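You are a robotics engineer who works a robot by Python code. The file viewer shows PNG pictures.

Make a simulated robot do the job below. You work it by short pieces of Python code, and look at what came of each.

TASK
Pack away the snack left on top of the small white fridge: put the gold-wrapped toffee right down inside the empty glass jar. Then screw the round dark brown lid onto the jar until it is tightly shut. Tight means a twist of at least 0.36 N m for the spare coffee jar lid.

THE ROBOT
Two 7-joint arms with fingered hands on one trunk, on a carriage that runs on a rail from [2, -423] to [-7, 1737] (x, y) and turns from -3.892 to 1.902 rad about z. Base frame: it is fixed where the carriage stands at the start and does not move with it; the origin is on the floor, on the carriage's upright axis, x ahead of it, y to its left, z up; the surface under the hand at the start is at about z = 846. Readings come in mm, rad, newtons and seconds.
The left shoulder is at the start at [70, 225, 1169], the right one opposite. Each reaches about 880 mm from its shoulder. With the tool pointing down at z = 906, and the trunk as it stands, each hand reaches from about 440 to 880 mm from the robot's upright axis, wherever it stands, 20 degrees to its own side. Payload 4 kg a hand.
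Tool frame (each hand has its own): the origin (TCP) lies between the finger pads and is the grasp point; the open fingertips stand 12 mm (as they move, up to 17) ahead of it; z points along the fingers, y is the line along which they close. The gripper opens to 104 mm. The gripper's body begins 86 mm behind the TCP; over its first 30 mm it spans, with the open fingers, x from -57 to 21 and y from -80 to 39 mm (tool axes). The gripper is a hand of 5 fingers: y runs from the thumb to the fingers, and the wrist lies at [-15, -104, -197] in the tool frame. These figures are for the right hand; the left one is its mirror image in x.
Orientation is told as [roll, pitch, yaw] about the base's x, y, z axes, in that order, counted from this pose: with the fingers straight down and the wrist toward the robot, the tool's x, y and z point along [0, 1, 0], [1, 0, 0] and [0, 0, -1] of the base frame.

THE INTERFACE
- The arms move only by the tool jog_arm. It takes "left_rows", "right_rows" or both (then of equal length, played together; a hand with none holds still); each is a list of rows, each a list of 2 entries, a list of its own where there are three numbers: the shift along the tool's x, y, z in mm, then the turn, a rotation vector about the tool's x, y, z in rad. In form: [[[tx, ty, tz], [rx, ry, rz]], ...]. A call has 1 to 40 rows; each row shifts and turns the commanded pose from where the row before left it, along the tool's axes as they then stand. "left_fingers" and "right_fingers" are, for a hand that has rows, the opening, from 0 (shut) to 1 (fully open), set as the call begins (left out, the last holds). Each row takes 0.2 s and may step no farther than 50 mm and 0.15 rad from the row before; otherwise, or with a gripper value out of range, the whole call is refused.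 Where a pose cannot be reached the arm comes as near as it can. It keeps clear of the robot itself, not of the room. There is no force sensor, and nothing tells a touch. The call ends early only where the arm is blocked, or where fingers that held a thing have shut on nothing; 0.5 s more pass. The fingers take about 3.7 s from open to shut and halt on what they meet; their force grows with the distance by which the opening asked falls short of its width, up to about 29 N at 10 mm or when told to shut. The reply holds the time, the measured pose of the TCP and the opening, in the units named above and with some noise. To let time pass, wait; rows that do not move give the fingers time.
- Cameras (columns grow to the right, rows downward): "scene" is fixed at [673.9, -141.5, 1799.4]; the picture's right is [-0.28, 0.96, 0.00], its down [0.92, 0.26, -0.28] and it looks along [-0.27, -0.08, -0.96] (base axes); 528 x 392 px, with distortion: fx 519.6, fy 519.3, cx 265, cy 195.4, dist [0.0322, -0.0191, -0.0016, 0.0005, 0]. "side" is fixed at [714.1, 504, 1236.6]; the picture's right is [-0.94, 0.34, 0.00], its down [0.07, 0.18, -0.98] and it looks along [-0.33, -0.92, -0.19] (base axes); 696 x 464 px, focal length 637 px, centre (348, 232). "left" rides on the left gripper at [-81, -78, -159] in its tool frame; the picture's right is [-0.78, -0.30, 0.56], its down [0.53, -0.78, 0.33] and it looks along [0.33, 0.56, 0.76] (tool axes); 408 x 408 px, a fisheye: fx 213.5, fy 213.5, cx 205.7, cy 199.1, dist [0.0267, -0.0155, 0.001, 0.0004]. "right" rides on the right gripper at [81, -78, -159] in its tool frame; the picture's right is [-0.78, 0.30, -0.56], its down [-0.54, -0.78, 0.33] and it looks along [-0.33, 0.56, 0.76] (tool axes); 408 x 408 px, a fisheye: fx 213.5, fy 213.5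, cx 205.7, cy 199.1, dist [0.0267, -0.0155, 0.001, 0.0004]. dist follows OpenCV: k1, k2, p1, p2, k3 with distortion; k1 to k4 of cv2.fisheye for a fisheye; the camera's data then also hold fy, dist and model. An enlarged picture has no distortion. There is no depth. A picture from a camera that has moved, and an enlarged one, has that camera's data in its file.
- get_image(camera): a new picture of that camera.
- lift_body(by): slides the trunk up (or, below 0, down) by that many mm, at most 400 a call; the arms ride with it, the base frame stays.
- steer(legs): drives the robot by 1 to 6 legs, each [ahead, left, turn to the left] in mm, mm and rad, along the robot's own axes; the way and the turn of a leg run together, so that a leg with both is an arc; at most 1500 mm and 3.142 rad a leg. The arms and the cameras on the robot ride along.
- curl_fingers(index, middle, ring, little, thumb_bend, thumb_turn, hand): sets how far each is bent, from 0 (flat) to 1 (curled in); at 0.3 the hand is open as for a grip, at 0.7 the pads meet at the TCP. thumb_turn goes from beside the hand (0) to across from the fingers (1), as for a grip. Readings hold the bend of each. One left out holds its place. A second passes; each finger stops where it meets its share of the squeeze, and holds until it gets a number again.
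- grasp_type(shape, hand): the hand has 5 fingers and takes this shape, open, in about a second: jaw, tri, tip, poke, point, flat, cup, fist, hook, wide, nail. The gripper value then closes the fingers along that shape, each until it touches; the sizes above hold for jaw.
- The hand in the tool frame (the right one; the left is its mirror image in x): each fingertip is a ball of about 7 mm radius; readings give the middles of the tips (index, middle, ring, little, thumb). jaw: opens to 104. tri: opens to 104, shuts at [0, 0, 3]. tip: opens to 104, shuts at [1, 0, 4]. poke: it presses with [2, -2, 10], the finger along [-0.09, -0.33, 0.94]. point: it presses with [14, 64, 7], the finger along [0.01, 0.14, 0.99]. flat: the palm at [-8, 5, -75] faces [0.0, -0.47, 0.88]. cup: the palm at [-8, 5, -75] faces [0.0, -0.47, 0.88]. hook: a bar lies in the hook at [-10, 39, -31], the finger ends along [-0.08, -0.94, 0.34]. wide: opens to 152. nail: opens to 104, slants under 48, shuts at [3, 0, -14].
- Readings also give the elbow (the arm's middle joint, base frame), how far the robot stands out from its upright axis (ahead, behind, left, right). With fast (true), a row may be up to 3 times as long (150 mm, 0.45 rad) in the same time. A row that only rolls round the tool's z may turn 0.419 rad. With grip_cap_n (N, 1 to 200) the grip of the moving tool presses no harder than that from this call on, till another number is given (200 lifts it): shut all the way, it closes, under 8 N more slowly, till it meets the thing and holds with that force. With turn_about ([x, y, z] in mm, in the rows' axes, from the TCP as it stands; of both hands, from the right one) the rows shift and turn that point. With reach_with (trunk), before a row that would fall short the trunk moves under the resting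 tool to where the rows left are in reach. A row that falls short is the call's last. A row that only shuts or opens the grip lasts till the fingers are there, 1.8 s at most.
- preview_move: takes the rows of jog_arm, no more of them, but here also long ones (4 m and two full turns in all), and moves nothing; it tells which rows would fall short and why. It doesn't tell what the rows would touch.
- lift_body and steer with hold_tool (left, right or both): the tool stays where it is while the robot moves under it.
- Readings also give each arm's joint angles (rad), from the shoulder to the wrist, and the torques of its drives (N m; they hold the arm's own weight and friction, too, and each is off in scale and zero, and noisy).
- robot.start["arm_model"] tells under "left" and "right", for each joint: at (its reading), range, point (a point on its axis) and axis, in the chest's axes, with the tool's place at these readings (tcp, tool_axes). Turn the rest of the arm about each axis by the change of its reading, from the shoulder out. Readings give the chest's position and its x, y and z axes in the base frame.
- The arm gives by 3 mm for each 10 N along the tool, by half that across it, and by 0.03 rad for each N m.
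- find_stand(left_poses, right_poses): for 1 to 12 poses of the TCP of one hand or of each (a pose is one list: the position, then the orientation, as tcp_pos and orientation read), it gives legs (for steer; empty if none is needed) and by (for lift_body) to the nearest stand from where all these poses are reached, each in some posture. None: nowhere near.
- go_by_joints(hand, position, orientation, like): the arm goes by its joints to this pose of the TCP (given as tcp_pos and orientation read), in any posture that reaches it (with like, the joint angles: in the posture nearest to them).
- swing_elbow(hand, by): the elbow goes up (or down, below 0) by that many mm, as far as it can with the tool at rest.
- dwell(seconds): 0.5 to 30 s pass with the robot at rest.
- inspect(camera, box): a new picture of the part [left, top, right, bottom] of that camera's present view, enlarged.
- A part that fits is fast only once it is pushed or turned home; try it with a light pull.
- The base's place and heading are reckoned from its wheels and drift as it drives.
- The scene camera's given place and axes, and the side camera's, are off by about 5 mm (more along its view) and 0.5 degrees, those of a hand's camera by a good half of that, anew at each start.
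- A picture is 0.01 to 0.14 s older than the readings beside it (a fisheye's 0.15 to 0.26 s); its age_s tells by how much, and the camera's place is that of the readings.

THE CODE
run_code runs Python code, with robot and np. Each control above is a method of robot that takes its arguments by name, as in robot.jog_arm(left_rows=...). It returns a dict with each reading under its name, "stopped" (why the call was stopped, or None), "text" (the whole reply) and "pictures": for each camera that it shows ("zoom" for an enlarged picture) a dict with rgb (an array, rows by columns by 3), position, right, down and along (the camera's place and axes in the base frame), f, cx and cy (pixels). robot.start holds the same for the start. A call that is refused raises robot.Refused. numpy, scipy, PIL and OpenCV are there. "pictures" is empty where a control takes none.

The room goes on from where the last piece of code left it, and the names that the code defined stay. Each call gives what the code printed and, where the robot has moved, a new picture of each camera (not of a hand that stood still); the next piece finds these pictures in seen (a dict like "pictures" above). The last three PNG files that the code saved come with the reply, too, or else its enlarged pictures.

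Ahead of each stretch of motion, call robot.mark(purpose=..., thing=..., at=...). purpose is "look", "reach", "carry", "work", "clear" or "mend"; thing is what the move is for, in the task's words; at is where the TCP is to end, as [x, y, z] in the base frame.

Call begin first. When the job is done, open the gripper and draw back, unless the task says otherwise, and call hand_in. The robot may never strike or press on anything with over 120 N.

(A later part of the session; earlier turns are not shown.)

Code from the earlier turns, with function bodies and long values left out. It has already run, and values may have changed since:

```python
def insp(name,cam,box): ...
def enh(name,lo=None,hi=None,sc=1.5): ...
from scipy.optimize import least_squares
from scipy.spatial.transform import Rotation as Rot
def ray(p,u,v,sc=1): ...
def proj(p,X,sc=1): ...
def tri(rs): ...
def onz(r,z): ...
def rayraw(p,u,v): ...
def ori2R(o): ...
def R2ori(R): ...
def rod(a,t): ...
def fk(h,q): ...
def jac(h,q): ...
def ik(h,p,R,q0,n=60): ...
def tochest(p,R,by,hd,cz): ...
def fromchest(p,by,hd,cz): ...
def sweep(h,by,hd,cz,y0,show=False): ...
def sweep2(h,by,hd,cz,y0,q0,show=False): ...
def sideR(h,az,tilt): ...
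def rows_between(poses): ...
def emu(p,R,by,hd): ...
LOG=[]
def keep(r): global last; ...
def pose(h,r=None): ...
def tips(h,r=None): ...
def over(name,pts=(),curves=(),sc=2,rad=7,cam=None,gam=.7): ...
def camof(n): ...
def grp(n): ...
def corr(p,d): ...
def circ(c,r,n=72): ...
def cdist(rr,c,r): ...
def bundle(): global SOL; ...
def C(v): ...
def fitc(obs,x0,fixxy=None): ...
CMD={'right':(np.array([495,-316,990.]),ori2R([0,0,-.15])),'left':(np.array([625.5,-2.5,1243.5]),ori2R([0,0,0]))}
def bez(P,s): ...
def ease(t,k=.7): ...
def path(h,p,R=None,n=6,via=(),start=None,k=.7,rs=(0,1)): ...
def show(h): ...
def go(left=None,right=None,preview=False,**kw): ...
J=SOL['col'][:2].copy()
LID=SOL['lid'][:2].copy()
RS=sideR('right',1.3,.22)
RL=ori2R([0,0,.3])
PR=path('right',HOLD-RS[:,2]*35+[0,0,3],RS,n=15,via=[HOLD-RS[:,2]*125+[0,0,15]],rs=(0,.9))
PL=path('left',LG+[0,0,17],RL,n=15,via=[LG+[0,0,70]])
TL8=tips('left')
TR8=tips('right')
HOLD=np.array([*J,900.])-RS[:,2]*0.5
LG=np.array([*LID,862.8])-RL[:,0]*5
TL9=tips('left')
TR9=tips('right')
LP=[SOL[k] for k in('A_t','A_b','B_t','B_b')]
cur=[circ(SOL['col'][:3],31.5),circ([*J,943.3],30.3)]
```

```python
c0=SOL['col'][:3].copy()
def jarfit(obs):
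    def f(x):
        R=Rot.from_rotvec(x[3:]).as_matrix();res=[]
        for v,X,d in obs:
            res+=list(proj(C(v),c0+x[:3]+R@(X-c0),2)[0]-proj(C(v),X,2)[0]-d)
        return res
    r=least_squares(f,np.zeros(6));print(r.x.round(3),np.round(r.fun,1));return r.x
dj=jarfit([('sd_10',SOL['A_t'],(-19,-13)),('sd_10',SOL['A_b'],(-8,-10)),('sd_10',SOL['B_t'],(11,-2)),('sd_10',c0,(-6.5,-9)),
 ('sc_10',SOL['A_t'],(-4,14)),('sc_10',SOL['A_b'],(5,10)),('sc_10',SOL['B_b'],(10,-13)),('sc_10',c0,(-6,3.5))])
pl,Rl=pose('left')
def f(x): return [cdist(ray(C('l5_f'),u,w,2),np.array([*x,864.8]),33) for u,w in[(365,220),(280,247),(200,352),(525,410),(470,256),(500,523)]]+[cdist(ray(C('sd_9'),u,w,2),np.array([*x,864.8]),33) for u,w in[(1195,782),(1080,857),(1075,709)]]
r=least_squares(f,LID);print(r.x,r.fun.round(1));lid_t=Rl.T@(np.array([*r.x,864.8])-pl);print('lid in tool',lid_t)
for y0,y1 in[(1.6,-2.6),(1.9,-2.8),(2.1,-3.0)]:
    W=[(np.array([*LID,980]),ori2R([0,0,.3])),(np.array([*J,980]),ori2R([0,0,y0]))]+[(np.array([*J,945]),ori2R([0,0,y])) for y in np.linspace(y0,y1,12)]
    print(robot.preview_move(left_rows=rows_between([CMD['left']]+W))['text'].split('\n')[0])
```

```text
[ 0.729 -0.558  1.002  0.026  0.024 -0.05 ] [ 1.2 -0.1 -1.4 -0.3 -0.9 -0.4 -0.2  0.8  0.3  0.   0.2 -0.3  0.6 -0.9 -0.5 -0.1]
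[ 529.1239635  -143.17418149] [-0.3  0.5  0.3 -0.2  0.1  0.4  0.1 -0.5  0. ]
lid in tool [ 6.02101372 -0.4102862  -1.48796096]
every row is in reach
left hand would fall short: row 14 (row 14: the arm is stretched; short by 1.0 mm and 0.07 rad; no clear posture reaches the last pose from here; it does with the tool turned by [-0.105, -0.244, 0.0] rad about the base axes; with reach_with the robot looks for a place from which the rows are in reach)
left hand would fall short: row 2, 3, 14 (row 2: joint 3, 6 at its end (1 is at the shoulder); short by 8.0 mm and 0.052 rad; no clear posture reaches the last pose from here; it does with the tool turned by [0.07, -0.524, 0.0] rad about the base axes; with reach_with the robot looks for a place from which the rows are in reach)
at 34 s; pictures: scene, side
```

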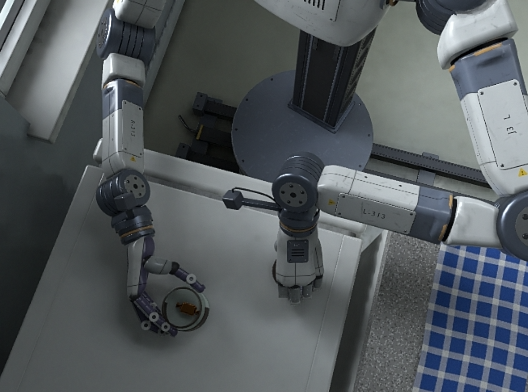

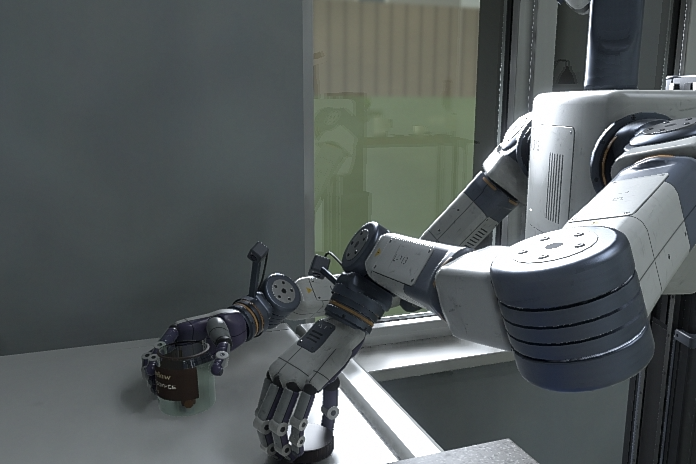

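```python
LT=np.array([6.0,-0.4,0])
def lidpose(c,z,yaw,tilt=np.eye(3),lt=None):
    R=tilt@ori2R([0,0,yaw]);return np.array([c[0],c[1],z])-R@(LT if lt is None else lt),R
for h in CMD: CMD[h]=(pose(h)[0],CMD[h][1])
Y0=1.5
pe,Re=lidpose(J,965,Y0)
robot.mark(purpose='carry',thing='round dark brown lid',at=[float(pe[0]),float(pe[1]),947])
p0=CMD['left'][0]
PL=path('left',pe,Re,n=16,via=[p0+[0,0,140],pe+[0,0,55]],k=.8,rs=(.1,1))
print(np.array([[*p,np.linalg.norm(p[:2]-J)] for p,R in PL]).round())
dR=Rot.from_rotvec([-.026,-.024,0]).as_matrix()
PR=path('right',CMD['right'][0]+[0,0,-1.2],dR@CMD['right'][1],n=6);PR+=[PR[-1]]*10
go(left=PL,right=PR)
pl,Rl=pose('left');lc=pl+Rl@lid_t;print(lc)
cur=[circ(c0,31.5),circ([*J,943.3],30.3),circ(lc,33),circ(lc-[0,0,14],33.4)]
insp('sd_11','side',[135,305,235,420]);over('sd_11',pts=LP,rad=.5,curves=cur,cam=C('sd_11'))
insp('r8_jar','right',[115,165,255,305]);over('r8_jar',curves=cur,cam=C('r8_jar'))
insp('l6_jar','left',[160,180,290,310]);over('l6_jar',pts=LP,rad=.5,curves=cur,cam=C('l6_jar'))
```

```text
[[ 531. -149.  872.  188.]
 [ 533. -150.  887.  186.]
 [ 535. -154.  906.  182.]
 [ 541. -161.  926.  173.]
 [ 550. -172.  946.  159.]
 [ 562. -187.  963.  140.]
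 [ 576. -204.  977.  117.]
 [ 591. -224.  987.   92.]
 [ 607. -243.  993.   68.]
 [ 621. -261.  994.   45.]
 [ 633. -275.  992.   26.]
 [ 642. -286.  987.   13.]
 [ 647. -293.  981.    5.]
 [ 650. -297.  974.    5.]
 [ 651. -298.  968.    6.]
 [ 652. -298.  965.    6.]]
left pos [654.6, -296.4, 964.5] cmd [ 651.6 -298.5  965. ] ori [0.003, -0.003, 1.502] cmd [0.  0.  1.5] gap 50.7
  tips [[-6.8, 34.3, 3.8], [12.5, 37.4, 3.6], [27.9, 31.9, -0.8], [43.2, 32.3, -12.4], [-1.4, -36.8, 2.8]] bend [0.49, 0.47, 0.51, 0.53, 0.54, 1.0]
  q [1.67, 0.009, -1.859, 0.785, 1.466, -1.972, 2.487] tau [21.36, -0.98, 3.48, -1.86, -0.54, -0.24, 0.0] elbow [450.6, -136.5, 1198.6] chest [1.6, -220.0, 1169.0]
right pos [644.3, -298.6, 900.4] cmd [ 643.8 -298.3  899.7] ori [1.329, -0.034, -0.271] cmd [ 1.332 -0.03  -0.271] gap 66.2
  tips [[5.6, 44.6, 5.5], [-10.6, 43.2, 3.5], [-27.2, 42.4, -0.2], [-43.3, 41.3, -12.1], [0.5, -38.6, 3.1]] bend [0.4, 0.43, 0.44, 0.45, 0.5, 0.99]
  q [0.644, 0.208, -0.792, 1.337, -1.859, 0.374, -2.456] tau [15.86, -2.47, 3.31, 6.19, -0.03, -0.87, -0.09] elbow [190.2, -570.3, 909.3] chest [1.6, -220.0, 1169.0]
{"left joints allow a turn about the tool's z of": [4.014, -0.349], "right joints allow a turn about the tool's z of": [2.269, 0.0]}
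[ 648.56919517 -296.40023293  966.00477964]
sd_11 (464, 696, 3) {'position': array([ 714.1,  504. , 1236.6]), 'right': array([-0.9406,  0.3395,  0.    ]), 'down': array([ 0.0656,  0.1818, -0.9811]), 'along': array([-0.3331, -0.9229, -0.1933]), 'f': 2571.8, 'cx': 1005.7, 'cy': -294.5, 'age_s': 0.048}
r8_jar (408, 408, 3) {'position': array([ 528.7, -407.4, 1013.6]), 'right': array([ 0.1099, -0.7834, -0.6118]), 'down': array([-0.6771,  0.3915, -0.623 ]), 'along': array([ 0.7276,  0.4827, -0.4874]), 'f': 546.2, 'cx': 268.6, 'cy': 93.4, 'age_s': 0.159}
l6_jar (408, 408, 3) {'position': array([ 729.6, -380.5, 1124.2]), 'right': array([ 0.7542, -0.3464, -0.5579]), 'down': array([-0.5865, -0.7373, -0.3351]), 'along': array([-0.2954,  0.58  , -0.7592]), 'f': 586.4, 'cx': 139.5, 'cy': 55.3, 'age_s': 0.193}
at 38 s; pictures: scene, left, side, sd_11.png, r8_jar.png, l6_jar.png
```

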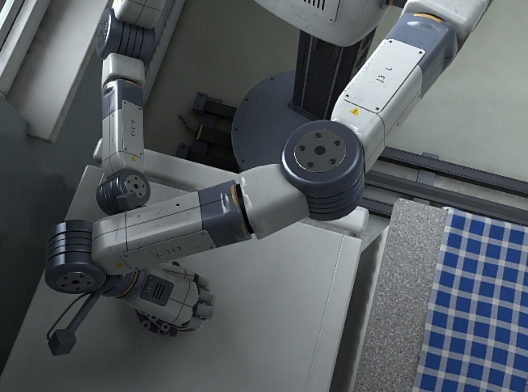

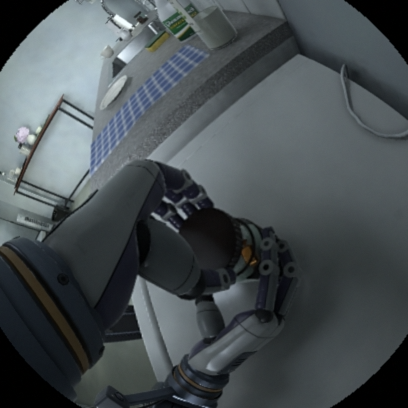

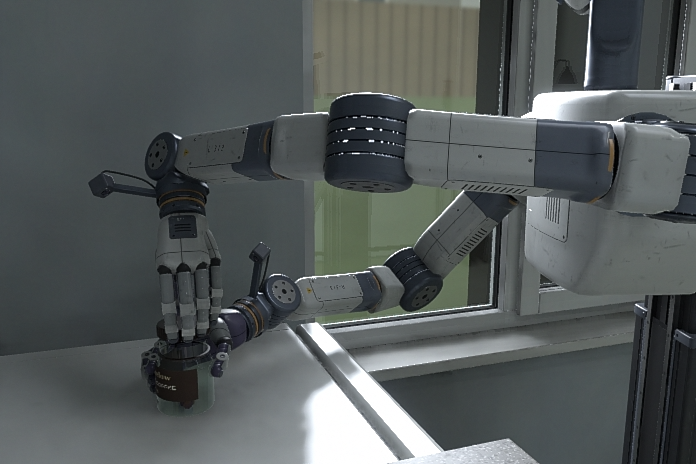

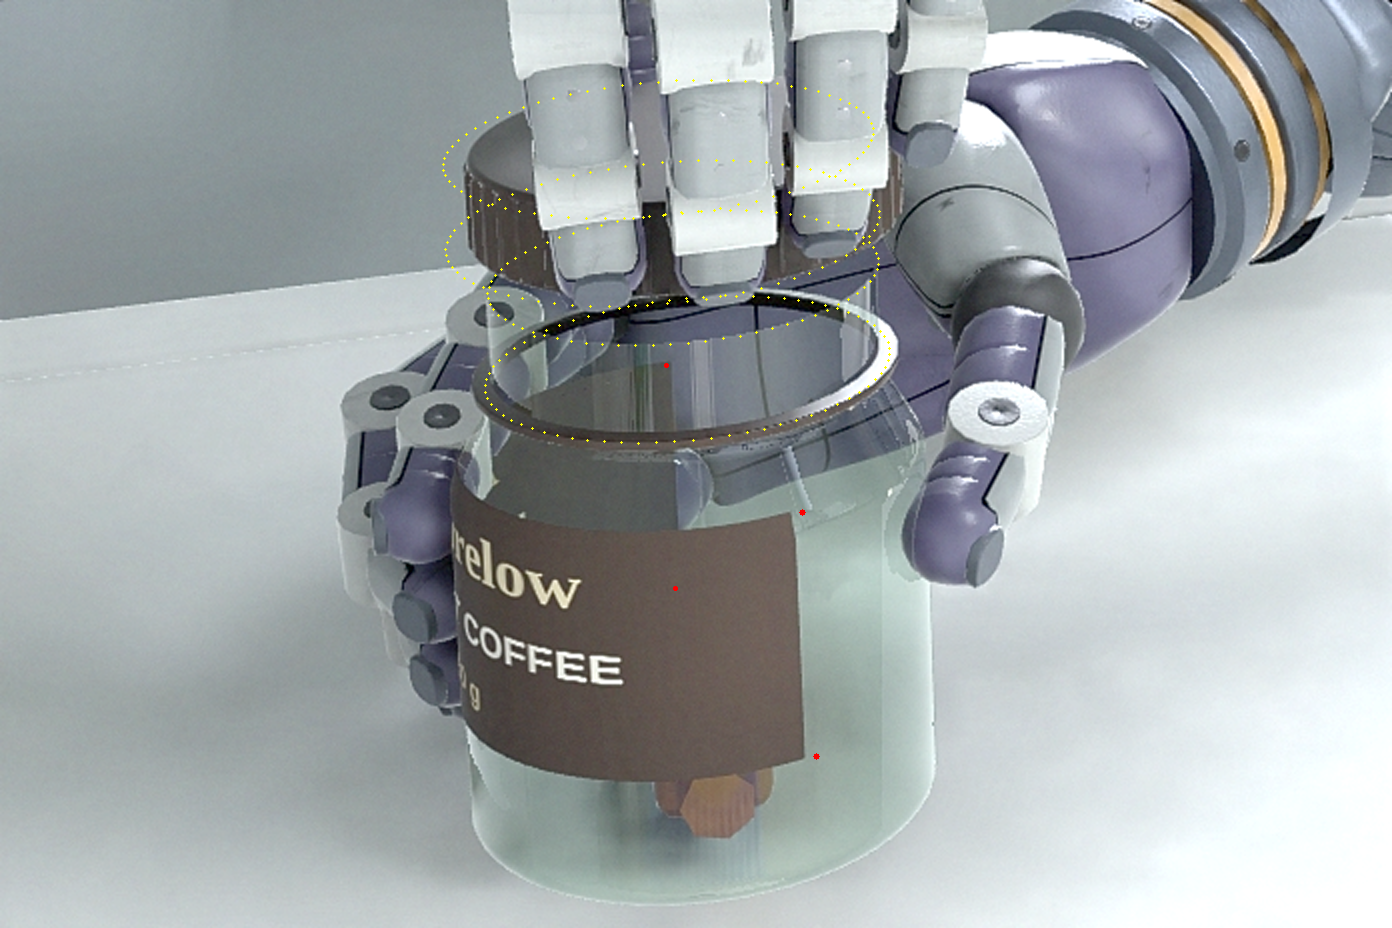

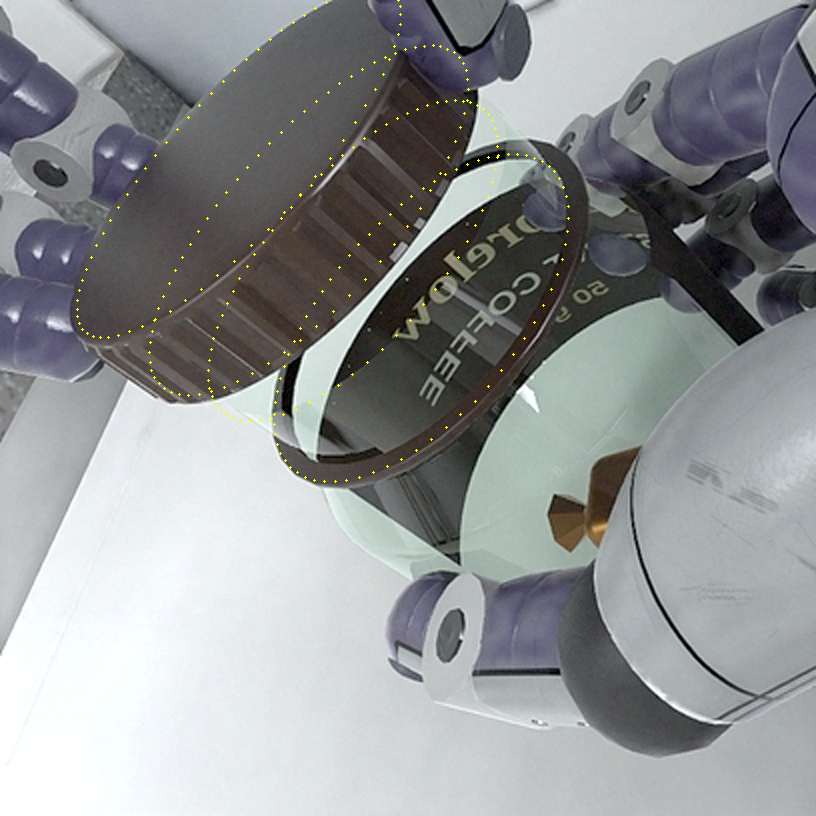

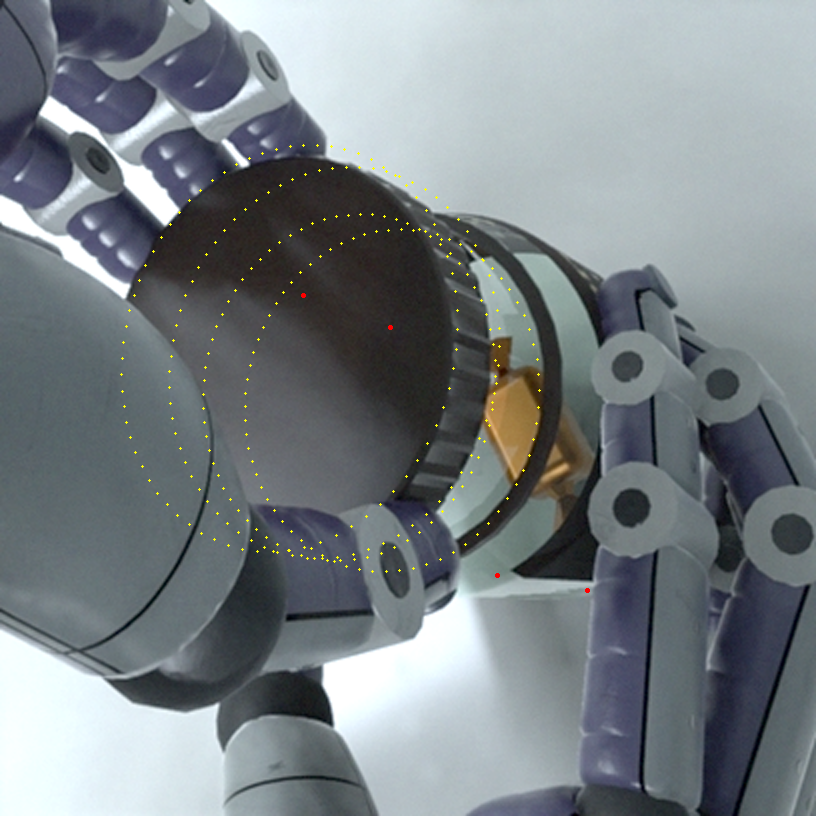

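```python
insp('sd_12','side',[152,315,218,362]);over('sd_12',sc=2)
insp('r9_jar','right',[122,152,228,262]);over('r9_jar',sc=3)
insp('l7_jar','left',[175,195,272,285]);over('l7_jar',sc=3)
```

```text
sd_12 (464, 696, 3) {'position': array([ 714.1,  504. , 1236.6]), 'right': array([-0.9406,  0.3395,  0.    ]), 'down': array([ 0.0656,  0.1818, -0.9811]), 'along': array([-0.3331, -0.9229, -0.1933]), 'f': 6292.8, 'cx': 1957.2, 'cy': -819.4, 'age_s': 0.048}
r9_jar (408, 408, 3) {'position': array([ 528.7, -407.4, 1013.6]), 'right': array([ 0.1099, -0.7834, -0.6118]), 'down': array([-0.6771,  0.3915, -0.623 ]), 'along': array([ 0.7276,  0.4827, -0.4874]), 'f': 736.2, 'cx': 320.2, 'cy': 173.2, 'age_s': 0.159}
l7_jar (408, 408, 3) {'position': array([ 729.6, -380.5, 1124.2]), 'right': array([ 0.7542, -0.3464, -0.5579]), 'down': array([-0.5865, -0.7373, -0.3351]), 'along': array([-0.2954,  0.58  , -0.7592]), 'f': 832.0, 'cx': 126.6, 'cy': 29.9, 'age_s': 0.193}
at 38 s; pictures: sd_12.png, r9_jar.png, l7_jar.png
```

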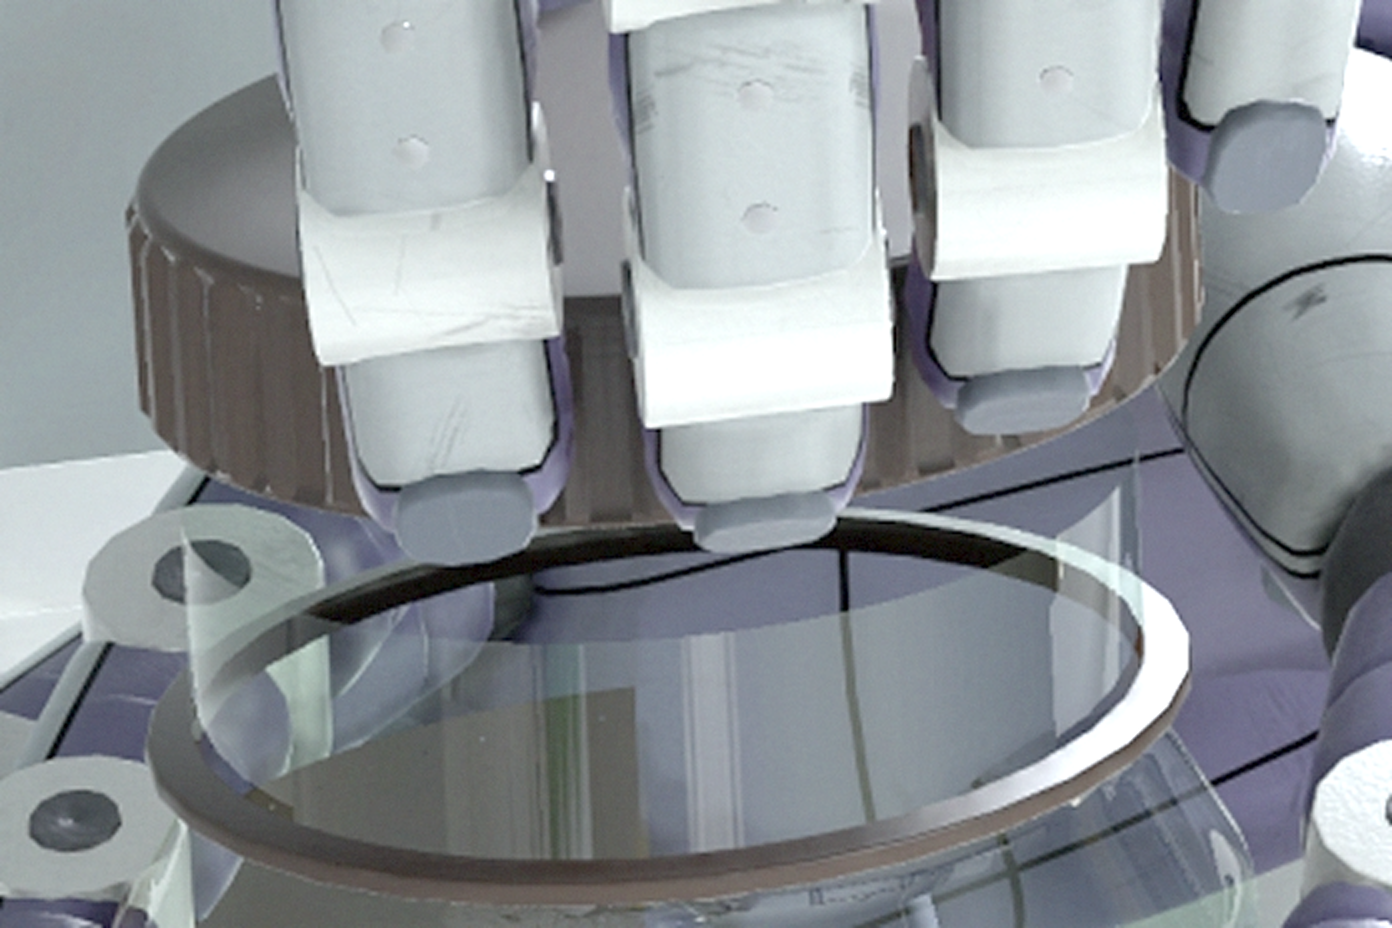

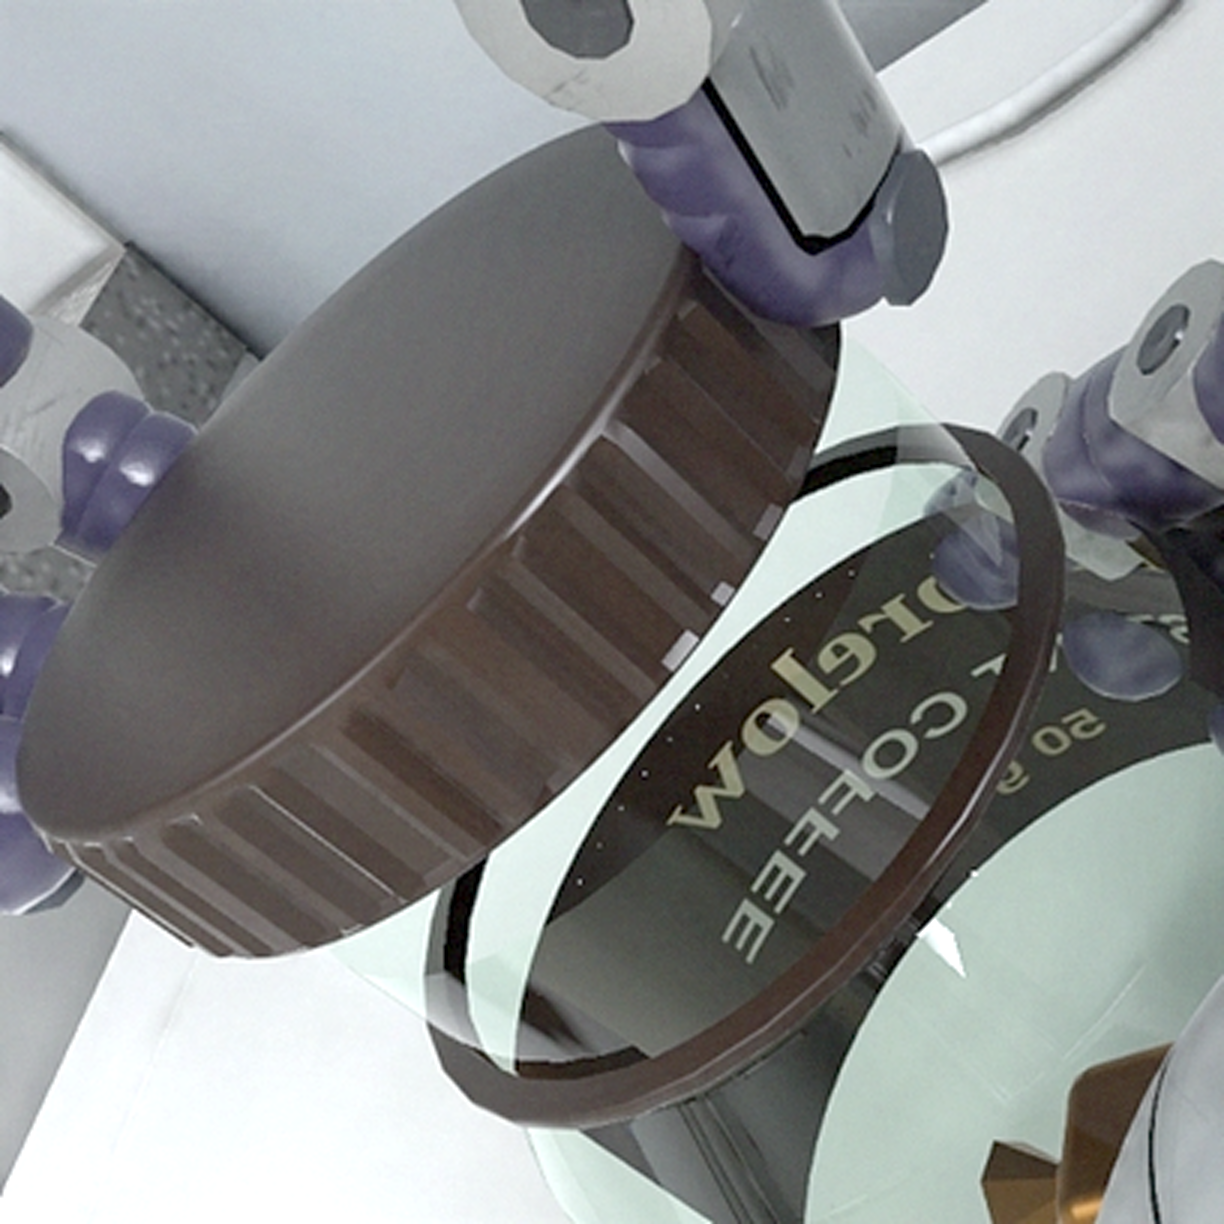

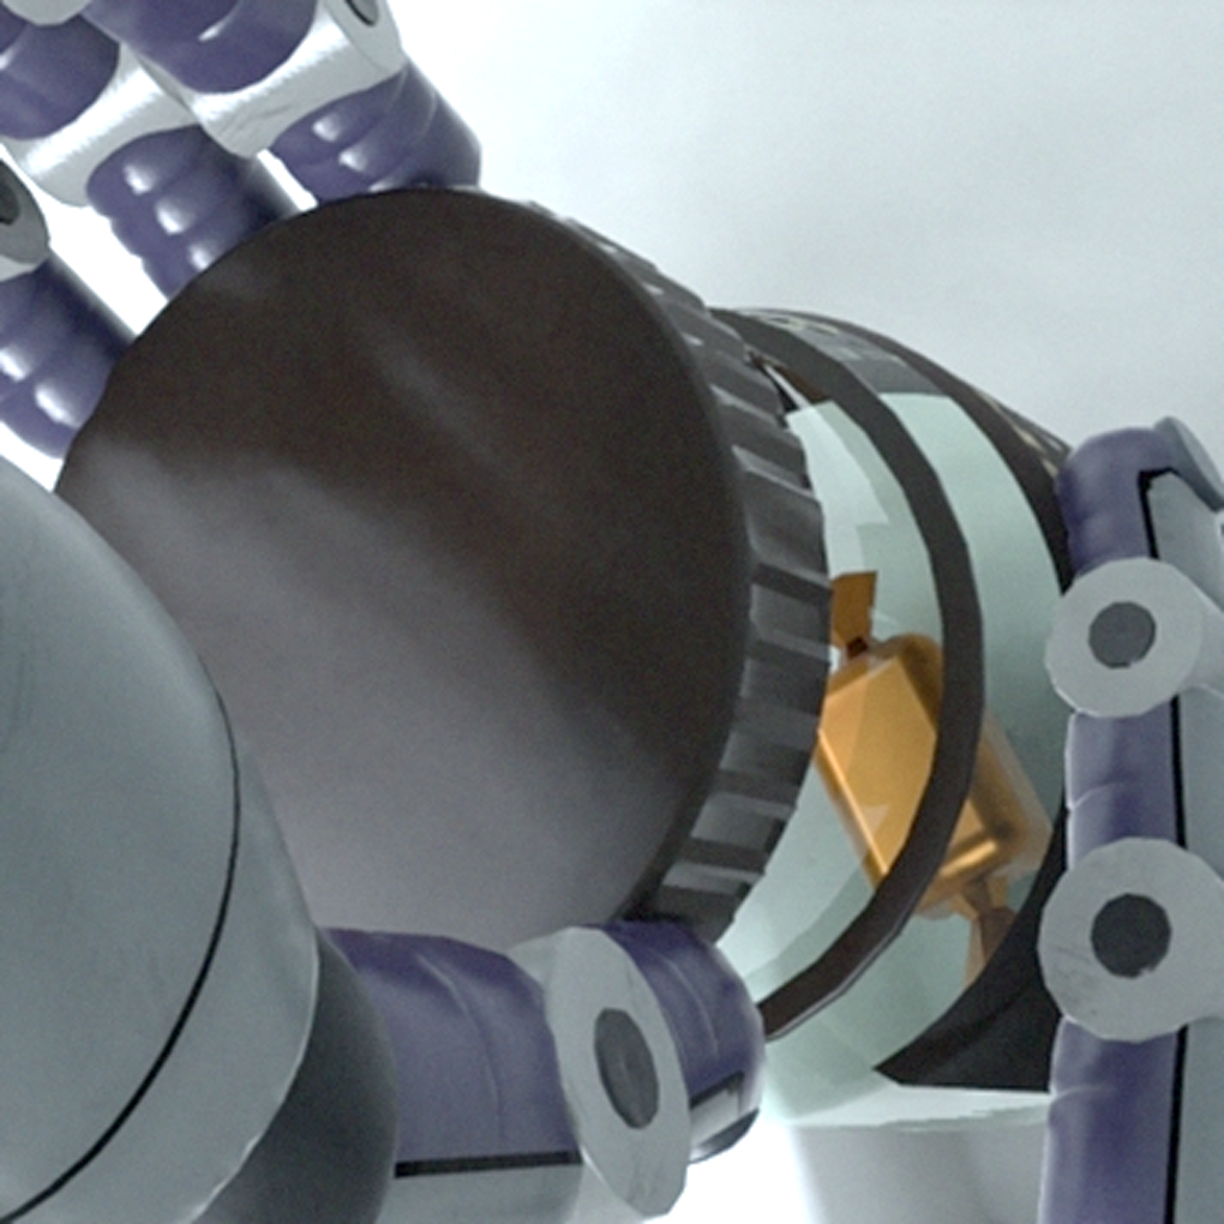

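```python
def cdistT(rr,c,Rm,dz,r):
    o,d=rr;return cdist((Rm.T@(o-c),Rm.T@d),np.array([0,0,dz]),r)
def relfit(O,lid0):
    views=sorted(set(v for _,v,_,_ in O))
    def f(x):
        res=[];Rl=Rot.from_rotvec([*x[3:5],0]).as_matrix();Rj=Rot.from_rotvec([*x[5:7],0]).as_matrix()
        for n,v,s,L in O:
            c=dict(C(v));i=8+3*views.index(v);c['position']=c['position']+x[i:i+3]
            for u,w in L:
                rr=ray(c,u,w,s)
                res.append({'top':lambda:cdistT(rr,x[:3],Rl,0,33),'bot':lambda:cdistT(rr,x[:3],Rl,-x[7],33.2),'col':lambda:cdistT(rr,c0,Rj,0,31.5)}[n]()/.25)
        return res+list(x[8:]/2)+[(x[7]-14.3)/1]
    r=least_squares(f,np.r_[lid0,0,0,0,0,14.3,np.zeros(3*len(views))],x_scale='jac')
    sd=np.sqrt(np.diag(np.linalg.inv(r.jac.T@r.jac)))
    print('lid top - collar',(r.x[:3]-c0).round(2),sd[:3].round(2),'lid tilt',r.x[3:5].round(3),'jar tilt',r.x[5:7].round(3),sd[3:7].round(3),'h',r.x[7].round(1),dict(zip(views,r.x[8:].reshape(-1,3).round(1))),'rms',np.sqrt(np.mean(np.square(r.fun))).round(2))
    return r.x
O=[('top','sd_12',2,[(133,203),(590,298),(270,76),(900,260),(290,284)]),('bot','sd_12',2,[(600,524),(300,505),(930,477),(1150,380),(143,410),(1202,300)]),
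('col','sd_12',2,[(172,745),(1166,655),(590,880),(900,836),(880,531)]),
('top','r9_jar',3,[(590,125),(400,225),(200,428),(17,770),(100,840),(300,738),(520,532),(660,330)]),('bot','r9_jar',3,[(260,958),(450,878),(640,715),(760,560),(838,350)]),
('col','r9_jar',3,[(550,1103),(444,1000),(1041,570),(925,443),(850,935),(950,805)]),
('top','l7_jar',3,[(420,186),(250,233),(100,400),(620,272),(750,580),(690,815)]),('bot','l7_jar',3,[(831,620),(790,820),(800,445)]),
('col','l7_jar',3,[(962,660),(780,345),(900,455),(900,885),(790,1005)])]
xr=relfit(O,[*J,966])
```

```text
lid top - collar [-1.41  0.49 38.7 ] [0.14 0.21 0.16] lid tilt [ 0.026 -0.003] jar tilt [0.01  0.008] [0.003 0.003 0.005 0.007] h 14.2 {'l7_jar': array([-2.5, -0.2,  0.1]), 'r9_jar': array([-0.5,  1.8, -0.6]), 'sd_12': array([-0.6, -1.7, -0.4])} rms 1.0
at 38 s; pictures: none, as the robot has not moved
```

```python
TILT=Rot.from_rotvec([-.019,.004,0]).as_matrix()
p0,Ra=CMD['left']
PL=path('left',p0+[1.1,-.7,-19.5],TILT@Ra,n=7,via=[p0+[1.3,-.8,-3]],rs=(0,.5))
go(left=PL)
insp('sd_13','side',[150,322,220,372]);over('sd_13',curves=[circ(c0,31.5)],cam=C('sd_13'),sc=2)
insp('r10_jar','right',[132,165,232,275]);over('r10_jar',sc=3)
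```

```text
left pos [652.3, -298.7, 949.8] cmd [ 652.7 -299.2  945.5] ori [-0.006, 0.019, 1.502] cmd [0.003 0.019 1.5  ] gap 50.1
  tips [[-6.8, 34.3, 3.8], [12.5, 37.4, 3.6], [27.9, 31.9, -0.8], [43.2, 32.3, -12.4], [1.3, -38.2, 3.2]] bend [0.5, 0.47, 0.51, 0.53, 0.54, 1.0]
  q [1.648, 0.024, -1.848, 0.806, 1.456, -1.943, 2.506] tau [14.6, 0.55, 2.47, -0.99, -0.01, 0.61, -0.16] elbow [456.6, -135.6, 1190.2] chest [-0.1, -219.0, 1169.4]
{"left joints allow a turn about the tool's z of": [4.014, -0.349]}
sd_13 (464, 696, 3) {'position': array([ 714.1,  504. , 1236.6]), 'right': array([-0.9406,  0.3395,  0.    ]), 'down': array([ 0.0656,  0.1818, -0.9811]), 'along': array([-0.3331, -0.9229, -0.1933]), 'f': 5915.2, 'cx': 1860.6, 'cy': -835.2, 'age_s': 0.061}
r10_jar (408, 408, 3) {'position': array([ 528.2, -407.2, 1013.7]), 'right': array([ 0.1086, -0.7833, -0.6121]), 'down': array([-0.6774,  0.3923, -0.6223]), 'along': array([ 0.7276,  0.4822, -0.488 ]), 'f': 738.6, 'cx': 294.3, 'cy': 123.5, 'age_s': 0.172}
at 40 s; pictures: scene, left, side, sd_13.png, r10_jar.png
```

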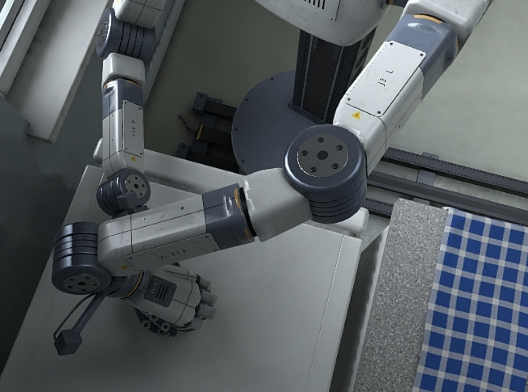

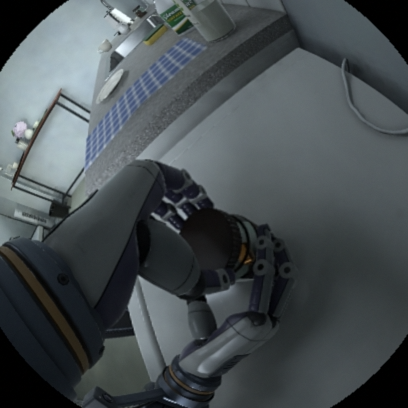

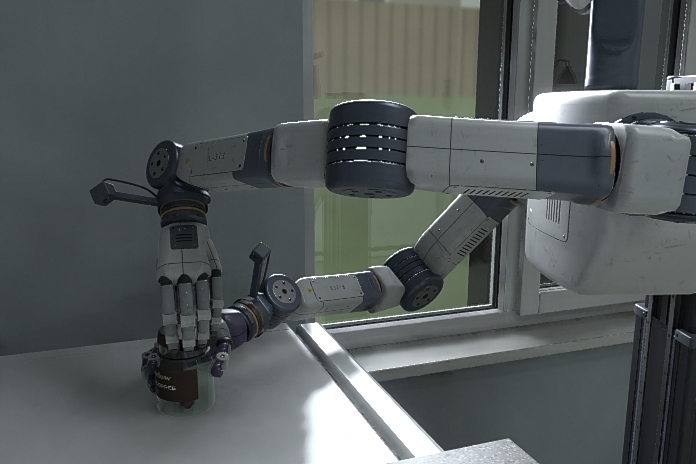

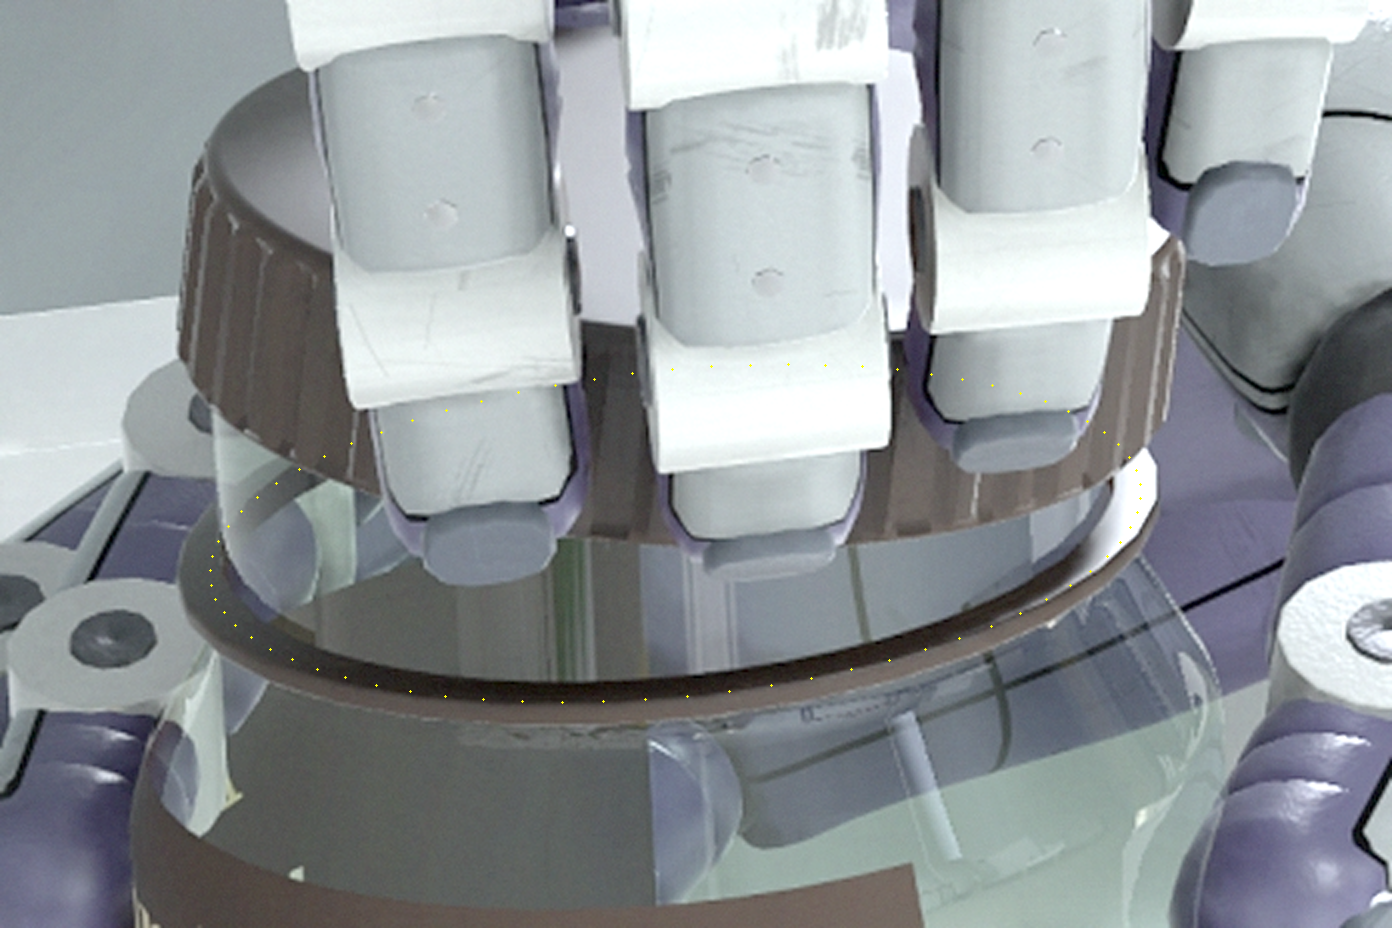

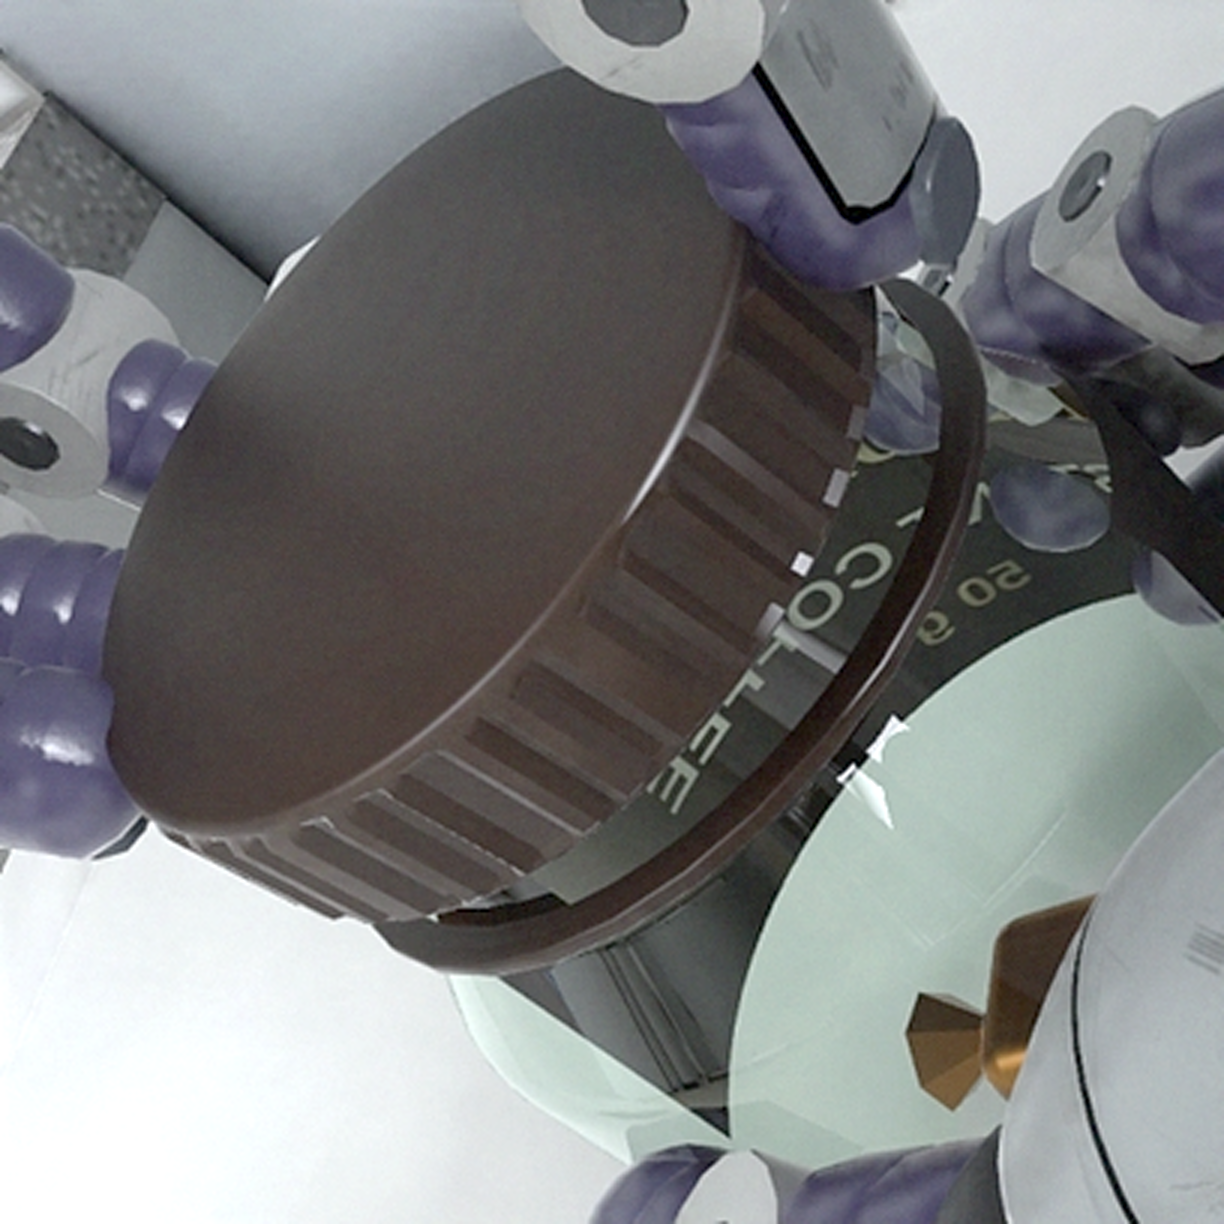

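```python
O=[('top','sd_13',2,[(203,160),(600,322),(300,70),(898,332),(325,252),(1178,240)]),('bot','sd_13',2,[(600,541),(300,466),(940,535),(1120,472),(180,350),(1168,400)]),
('col','sd_13',2,[(200,570),(1136,495),(590,701),(900,660)]),
('top','r10_jar',3,[(560,68),(400,160),(220,360),(101,680),(220,838),(430,742),(620,535),(735,300)]),('bot','r10_jar',3,[(400,920),(560,860),(700,733),(830,540),(876,340)]),
('col','r10_jar',3,[(500,950),(962,420),(920,310),(750,808),(880,650)])]
xr2=relfit(O,[*J,952])
def wrench(h,ra,rb):
    Jm=jac(h,rb[h+'_joint angles']);Jm[:3]/=1000
    d=np.array(rb[h+'_joint torques'])-np.array(ra[h+'_joint torques'])
    w=1/np.array([.5,.5,.3,.3,.08,.08,.04])
    F=np.linalg.lstsq(Jm.T*w[:,None],d*w,rcond=None)[0];Rc=np.array(rb['chest axes']).T
    return (Rc@F[:3]).round(1),(Rc@F[3:]).round(2)
print(wrench('left',LOG[-2],LOG[-1]),wrench('right',LOG[-2],LOG[-1]))
Rl2=Rot.from_rotvec([*xr2[3:5],0]).as_matrix();print('bottom centre',xr2[:3]+Rl2@[0,0,-14.2]-c0)
insp('l8_jar','left',[185,200,268,280]);over('l8_jar',sc=3,gam=.55)
insp('sd_14','side',[148,325,178,357]);over('sd_14',sc=1.5)
```

```text
lid top - collar [-2.84  0.33 25.88] [0.21 0.42 0.23] lid tilt [ 0.012 -0.145] jar tilt [ 0.014 -0.025] [0.004 0.004 0.01  0.011] h 14.6 {'r10_jar': array([-1.6,  0.7,  0. ]), 'sd_13': array([-0.5, -2.8, -0.6])} rms 0.88
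(array([ -3.5,   5.9, -10.6]), array([-1.14, -0.83, -0.66])) (array([ 1.2, -0.7,  0.2]), array([ 0.4 , -0.36,  1.11]))
bottom centre [-0.78287084  0.49353273 11.83095476]
l8_jar (408, 408, 3) {'position': array([ 728.1, -379. , 1113. ]), 'right': array([ 0.7571, -0.3591, -0.5457]), 'down': array([-0.5849, -0.7446, -0.3216]), 'along': array([-0.2909,  0.5626, -0.7738]), 'f': 980.2, 'cx': 99.6, 'cy': 1.6, 'age_s': 0.172}
sd_14 (464, 696, 3) {'position': array([ 714.1,  504. , 1236.6]), 'right': array([-0.9406,  0.3395,  0.    ]), 'down': array([ 0.0656,  0.1818, -0.9811]), 'along': array([-0.3331, -0.9229, -0.1933]), 'f': 9242.5, 'cx': 3030.5, 'cy': -1348.5, 'age_s': 0.061}
at 40 s; pictures: l8_jar.png, sd_14.png
```

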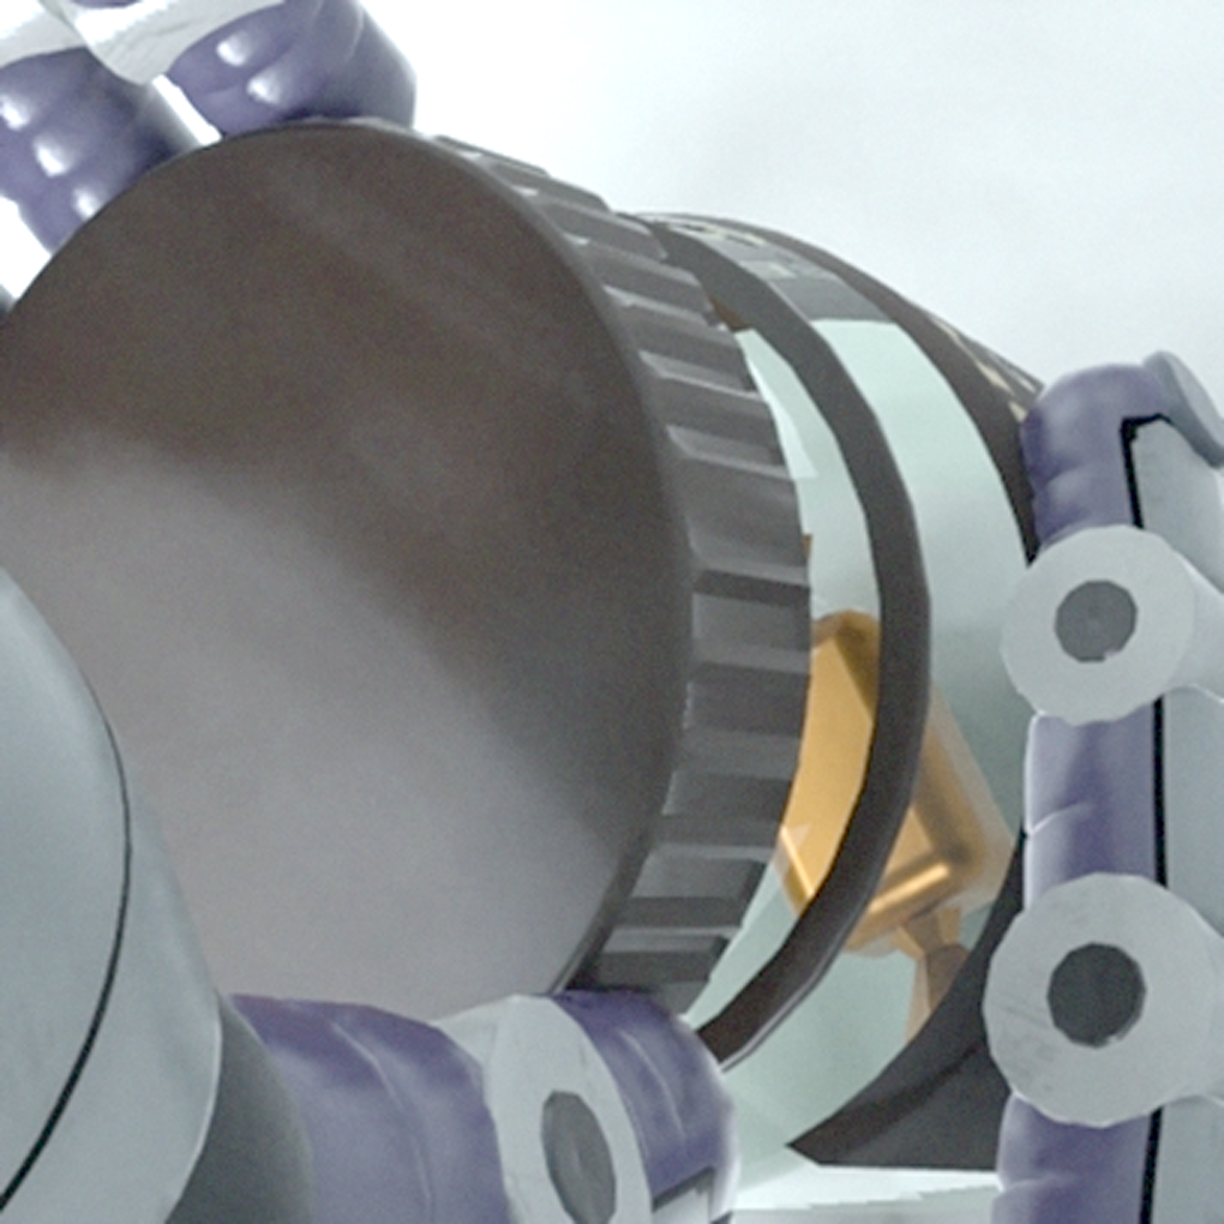

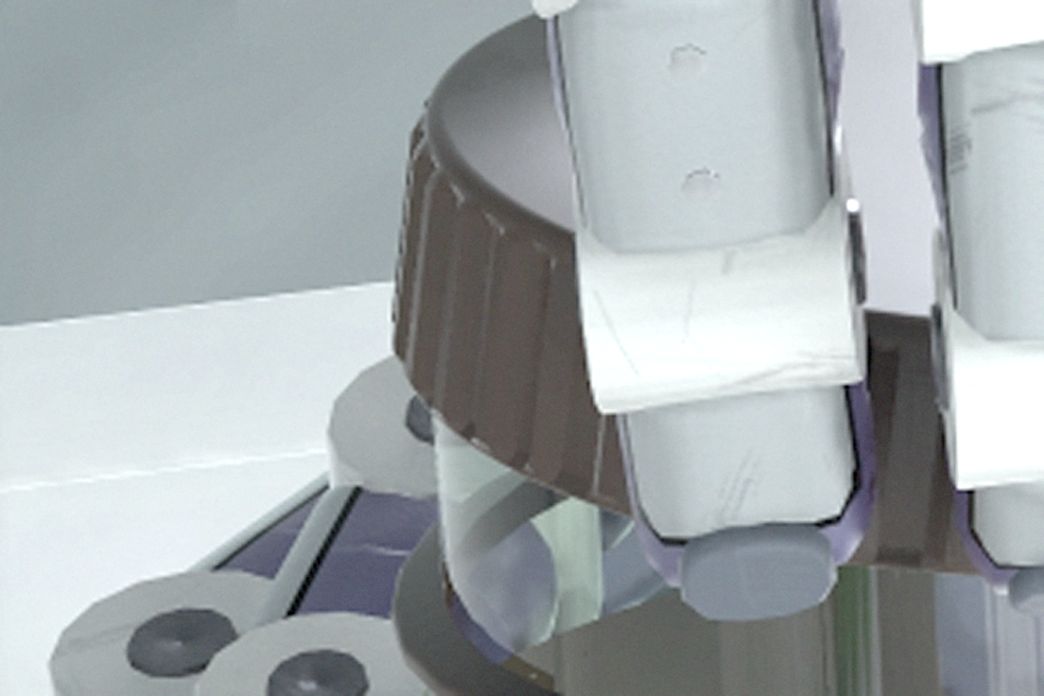

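```python
def about(P0,piv,rv,shift=(0,0,0)):
    Rm=Rot.from_rotvec(rv).as_matrix();piv=np.array(piv)
    return piv+Rm@(P0[0]-piv)+shift,Rm@P0[1]
piv=np.array([J[0]+31,J[1],943.5-4.3])
PL=[about(CMD['left'],piv,[0,.10*a,0],[1.7*b,-.3*b,2.8*c]) for a,b,c in[(.1,0,.6),(.3,.1,1),(.6,.35,1),(.85,.7,1),(1,1,1)]]
robot.mark(purpose='mend',thing='round dark brown lid',at=PL[-1][0].round(1).tolist())
r=go(left=PL,preview=True)
if 'every row' in r['text']:
    ref=LOG[-2]
    go(left=PL);print(wrench('left',ref,last))
    insp('sd_15','side',[150,322,220,372]);over('sd_15',curves=[circ(c0,31.5)],cam=C('sd_15'),sc=2)
    insp('r11_jar','right',[132,165,232,275]);over('r11_jar',sc=3)
```

```text
every row is in reach
left fingertips at the last pose, as now bent (base frame): [[664.0, -266.0, 944.0], [646.0, -262.0, 946.0], [630.0, -266.0, 952.0], [617.0, -265.0, 965.0], [652.0, -337.0, 948.0]]
left pos [655.7, -298.8, 949.3] cmd [ 655.2 -299.5  950.7] ori [0.102, 0.025, 1.503] cmd [0.102 0.026 1.502] gap 50.0
  tips [[-5.7, 33.3, 4.5], [12.5, 37.4, 3.6], [27.1, 32.4, -0.3], [43.2, 32.3, -12.4], [0.6, -37.3, 3.1]] bend [0.49, 0.47, 0.51, 0.53, 0.55, 1.0]
  q [1.621, -0.049, -1.845, 0.604, 1.471, -1.979, 2.337] tau [23.15, 1.06, 2.65, -2.35, -0.58, -0.32, -0.02] elbow [446.9, -154.3, 1180.5] chest [1.8, -218.5, 1170.1]
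{"left joints allow a turn about the tool's z of": [3.84, -0.175]}
(array([-4.7,  7.8,  2.1]), array([-1.61, -0.95, -0.52]))
sd_15 (464, 696, 3) {'position': array([ 714.1,  504. , 1236.6]), 'right': array([-0.9406,  0.3395,  0.    ]), 'down': array([ 0.0656,  0.1818, -0.9811]), 'along': array([-0.3331, -0.9229, -0.1933]), 'f': 5915.2, 'cx': 1860.6, 'cy': -835.2, 'age_s': 0.107}
r11_jar (408, 408, 3) {'position': array([ 528.7, -407.3, 1013.6]), 'right': array([ 0.1095, -0.7831, -0.6123]), 'down': array([-0.6773,  0.392 , -0.6226]), 'along': array([ 0.7276,  0.4828, -0.4874]), 'f': 738.6, 'cx': 294.3, 'cy': 123.5, 'age_s': 0.184}
at 41 s; pictures: scene, left, side, sd_15.png, r11_jar.png
```

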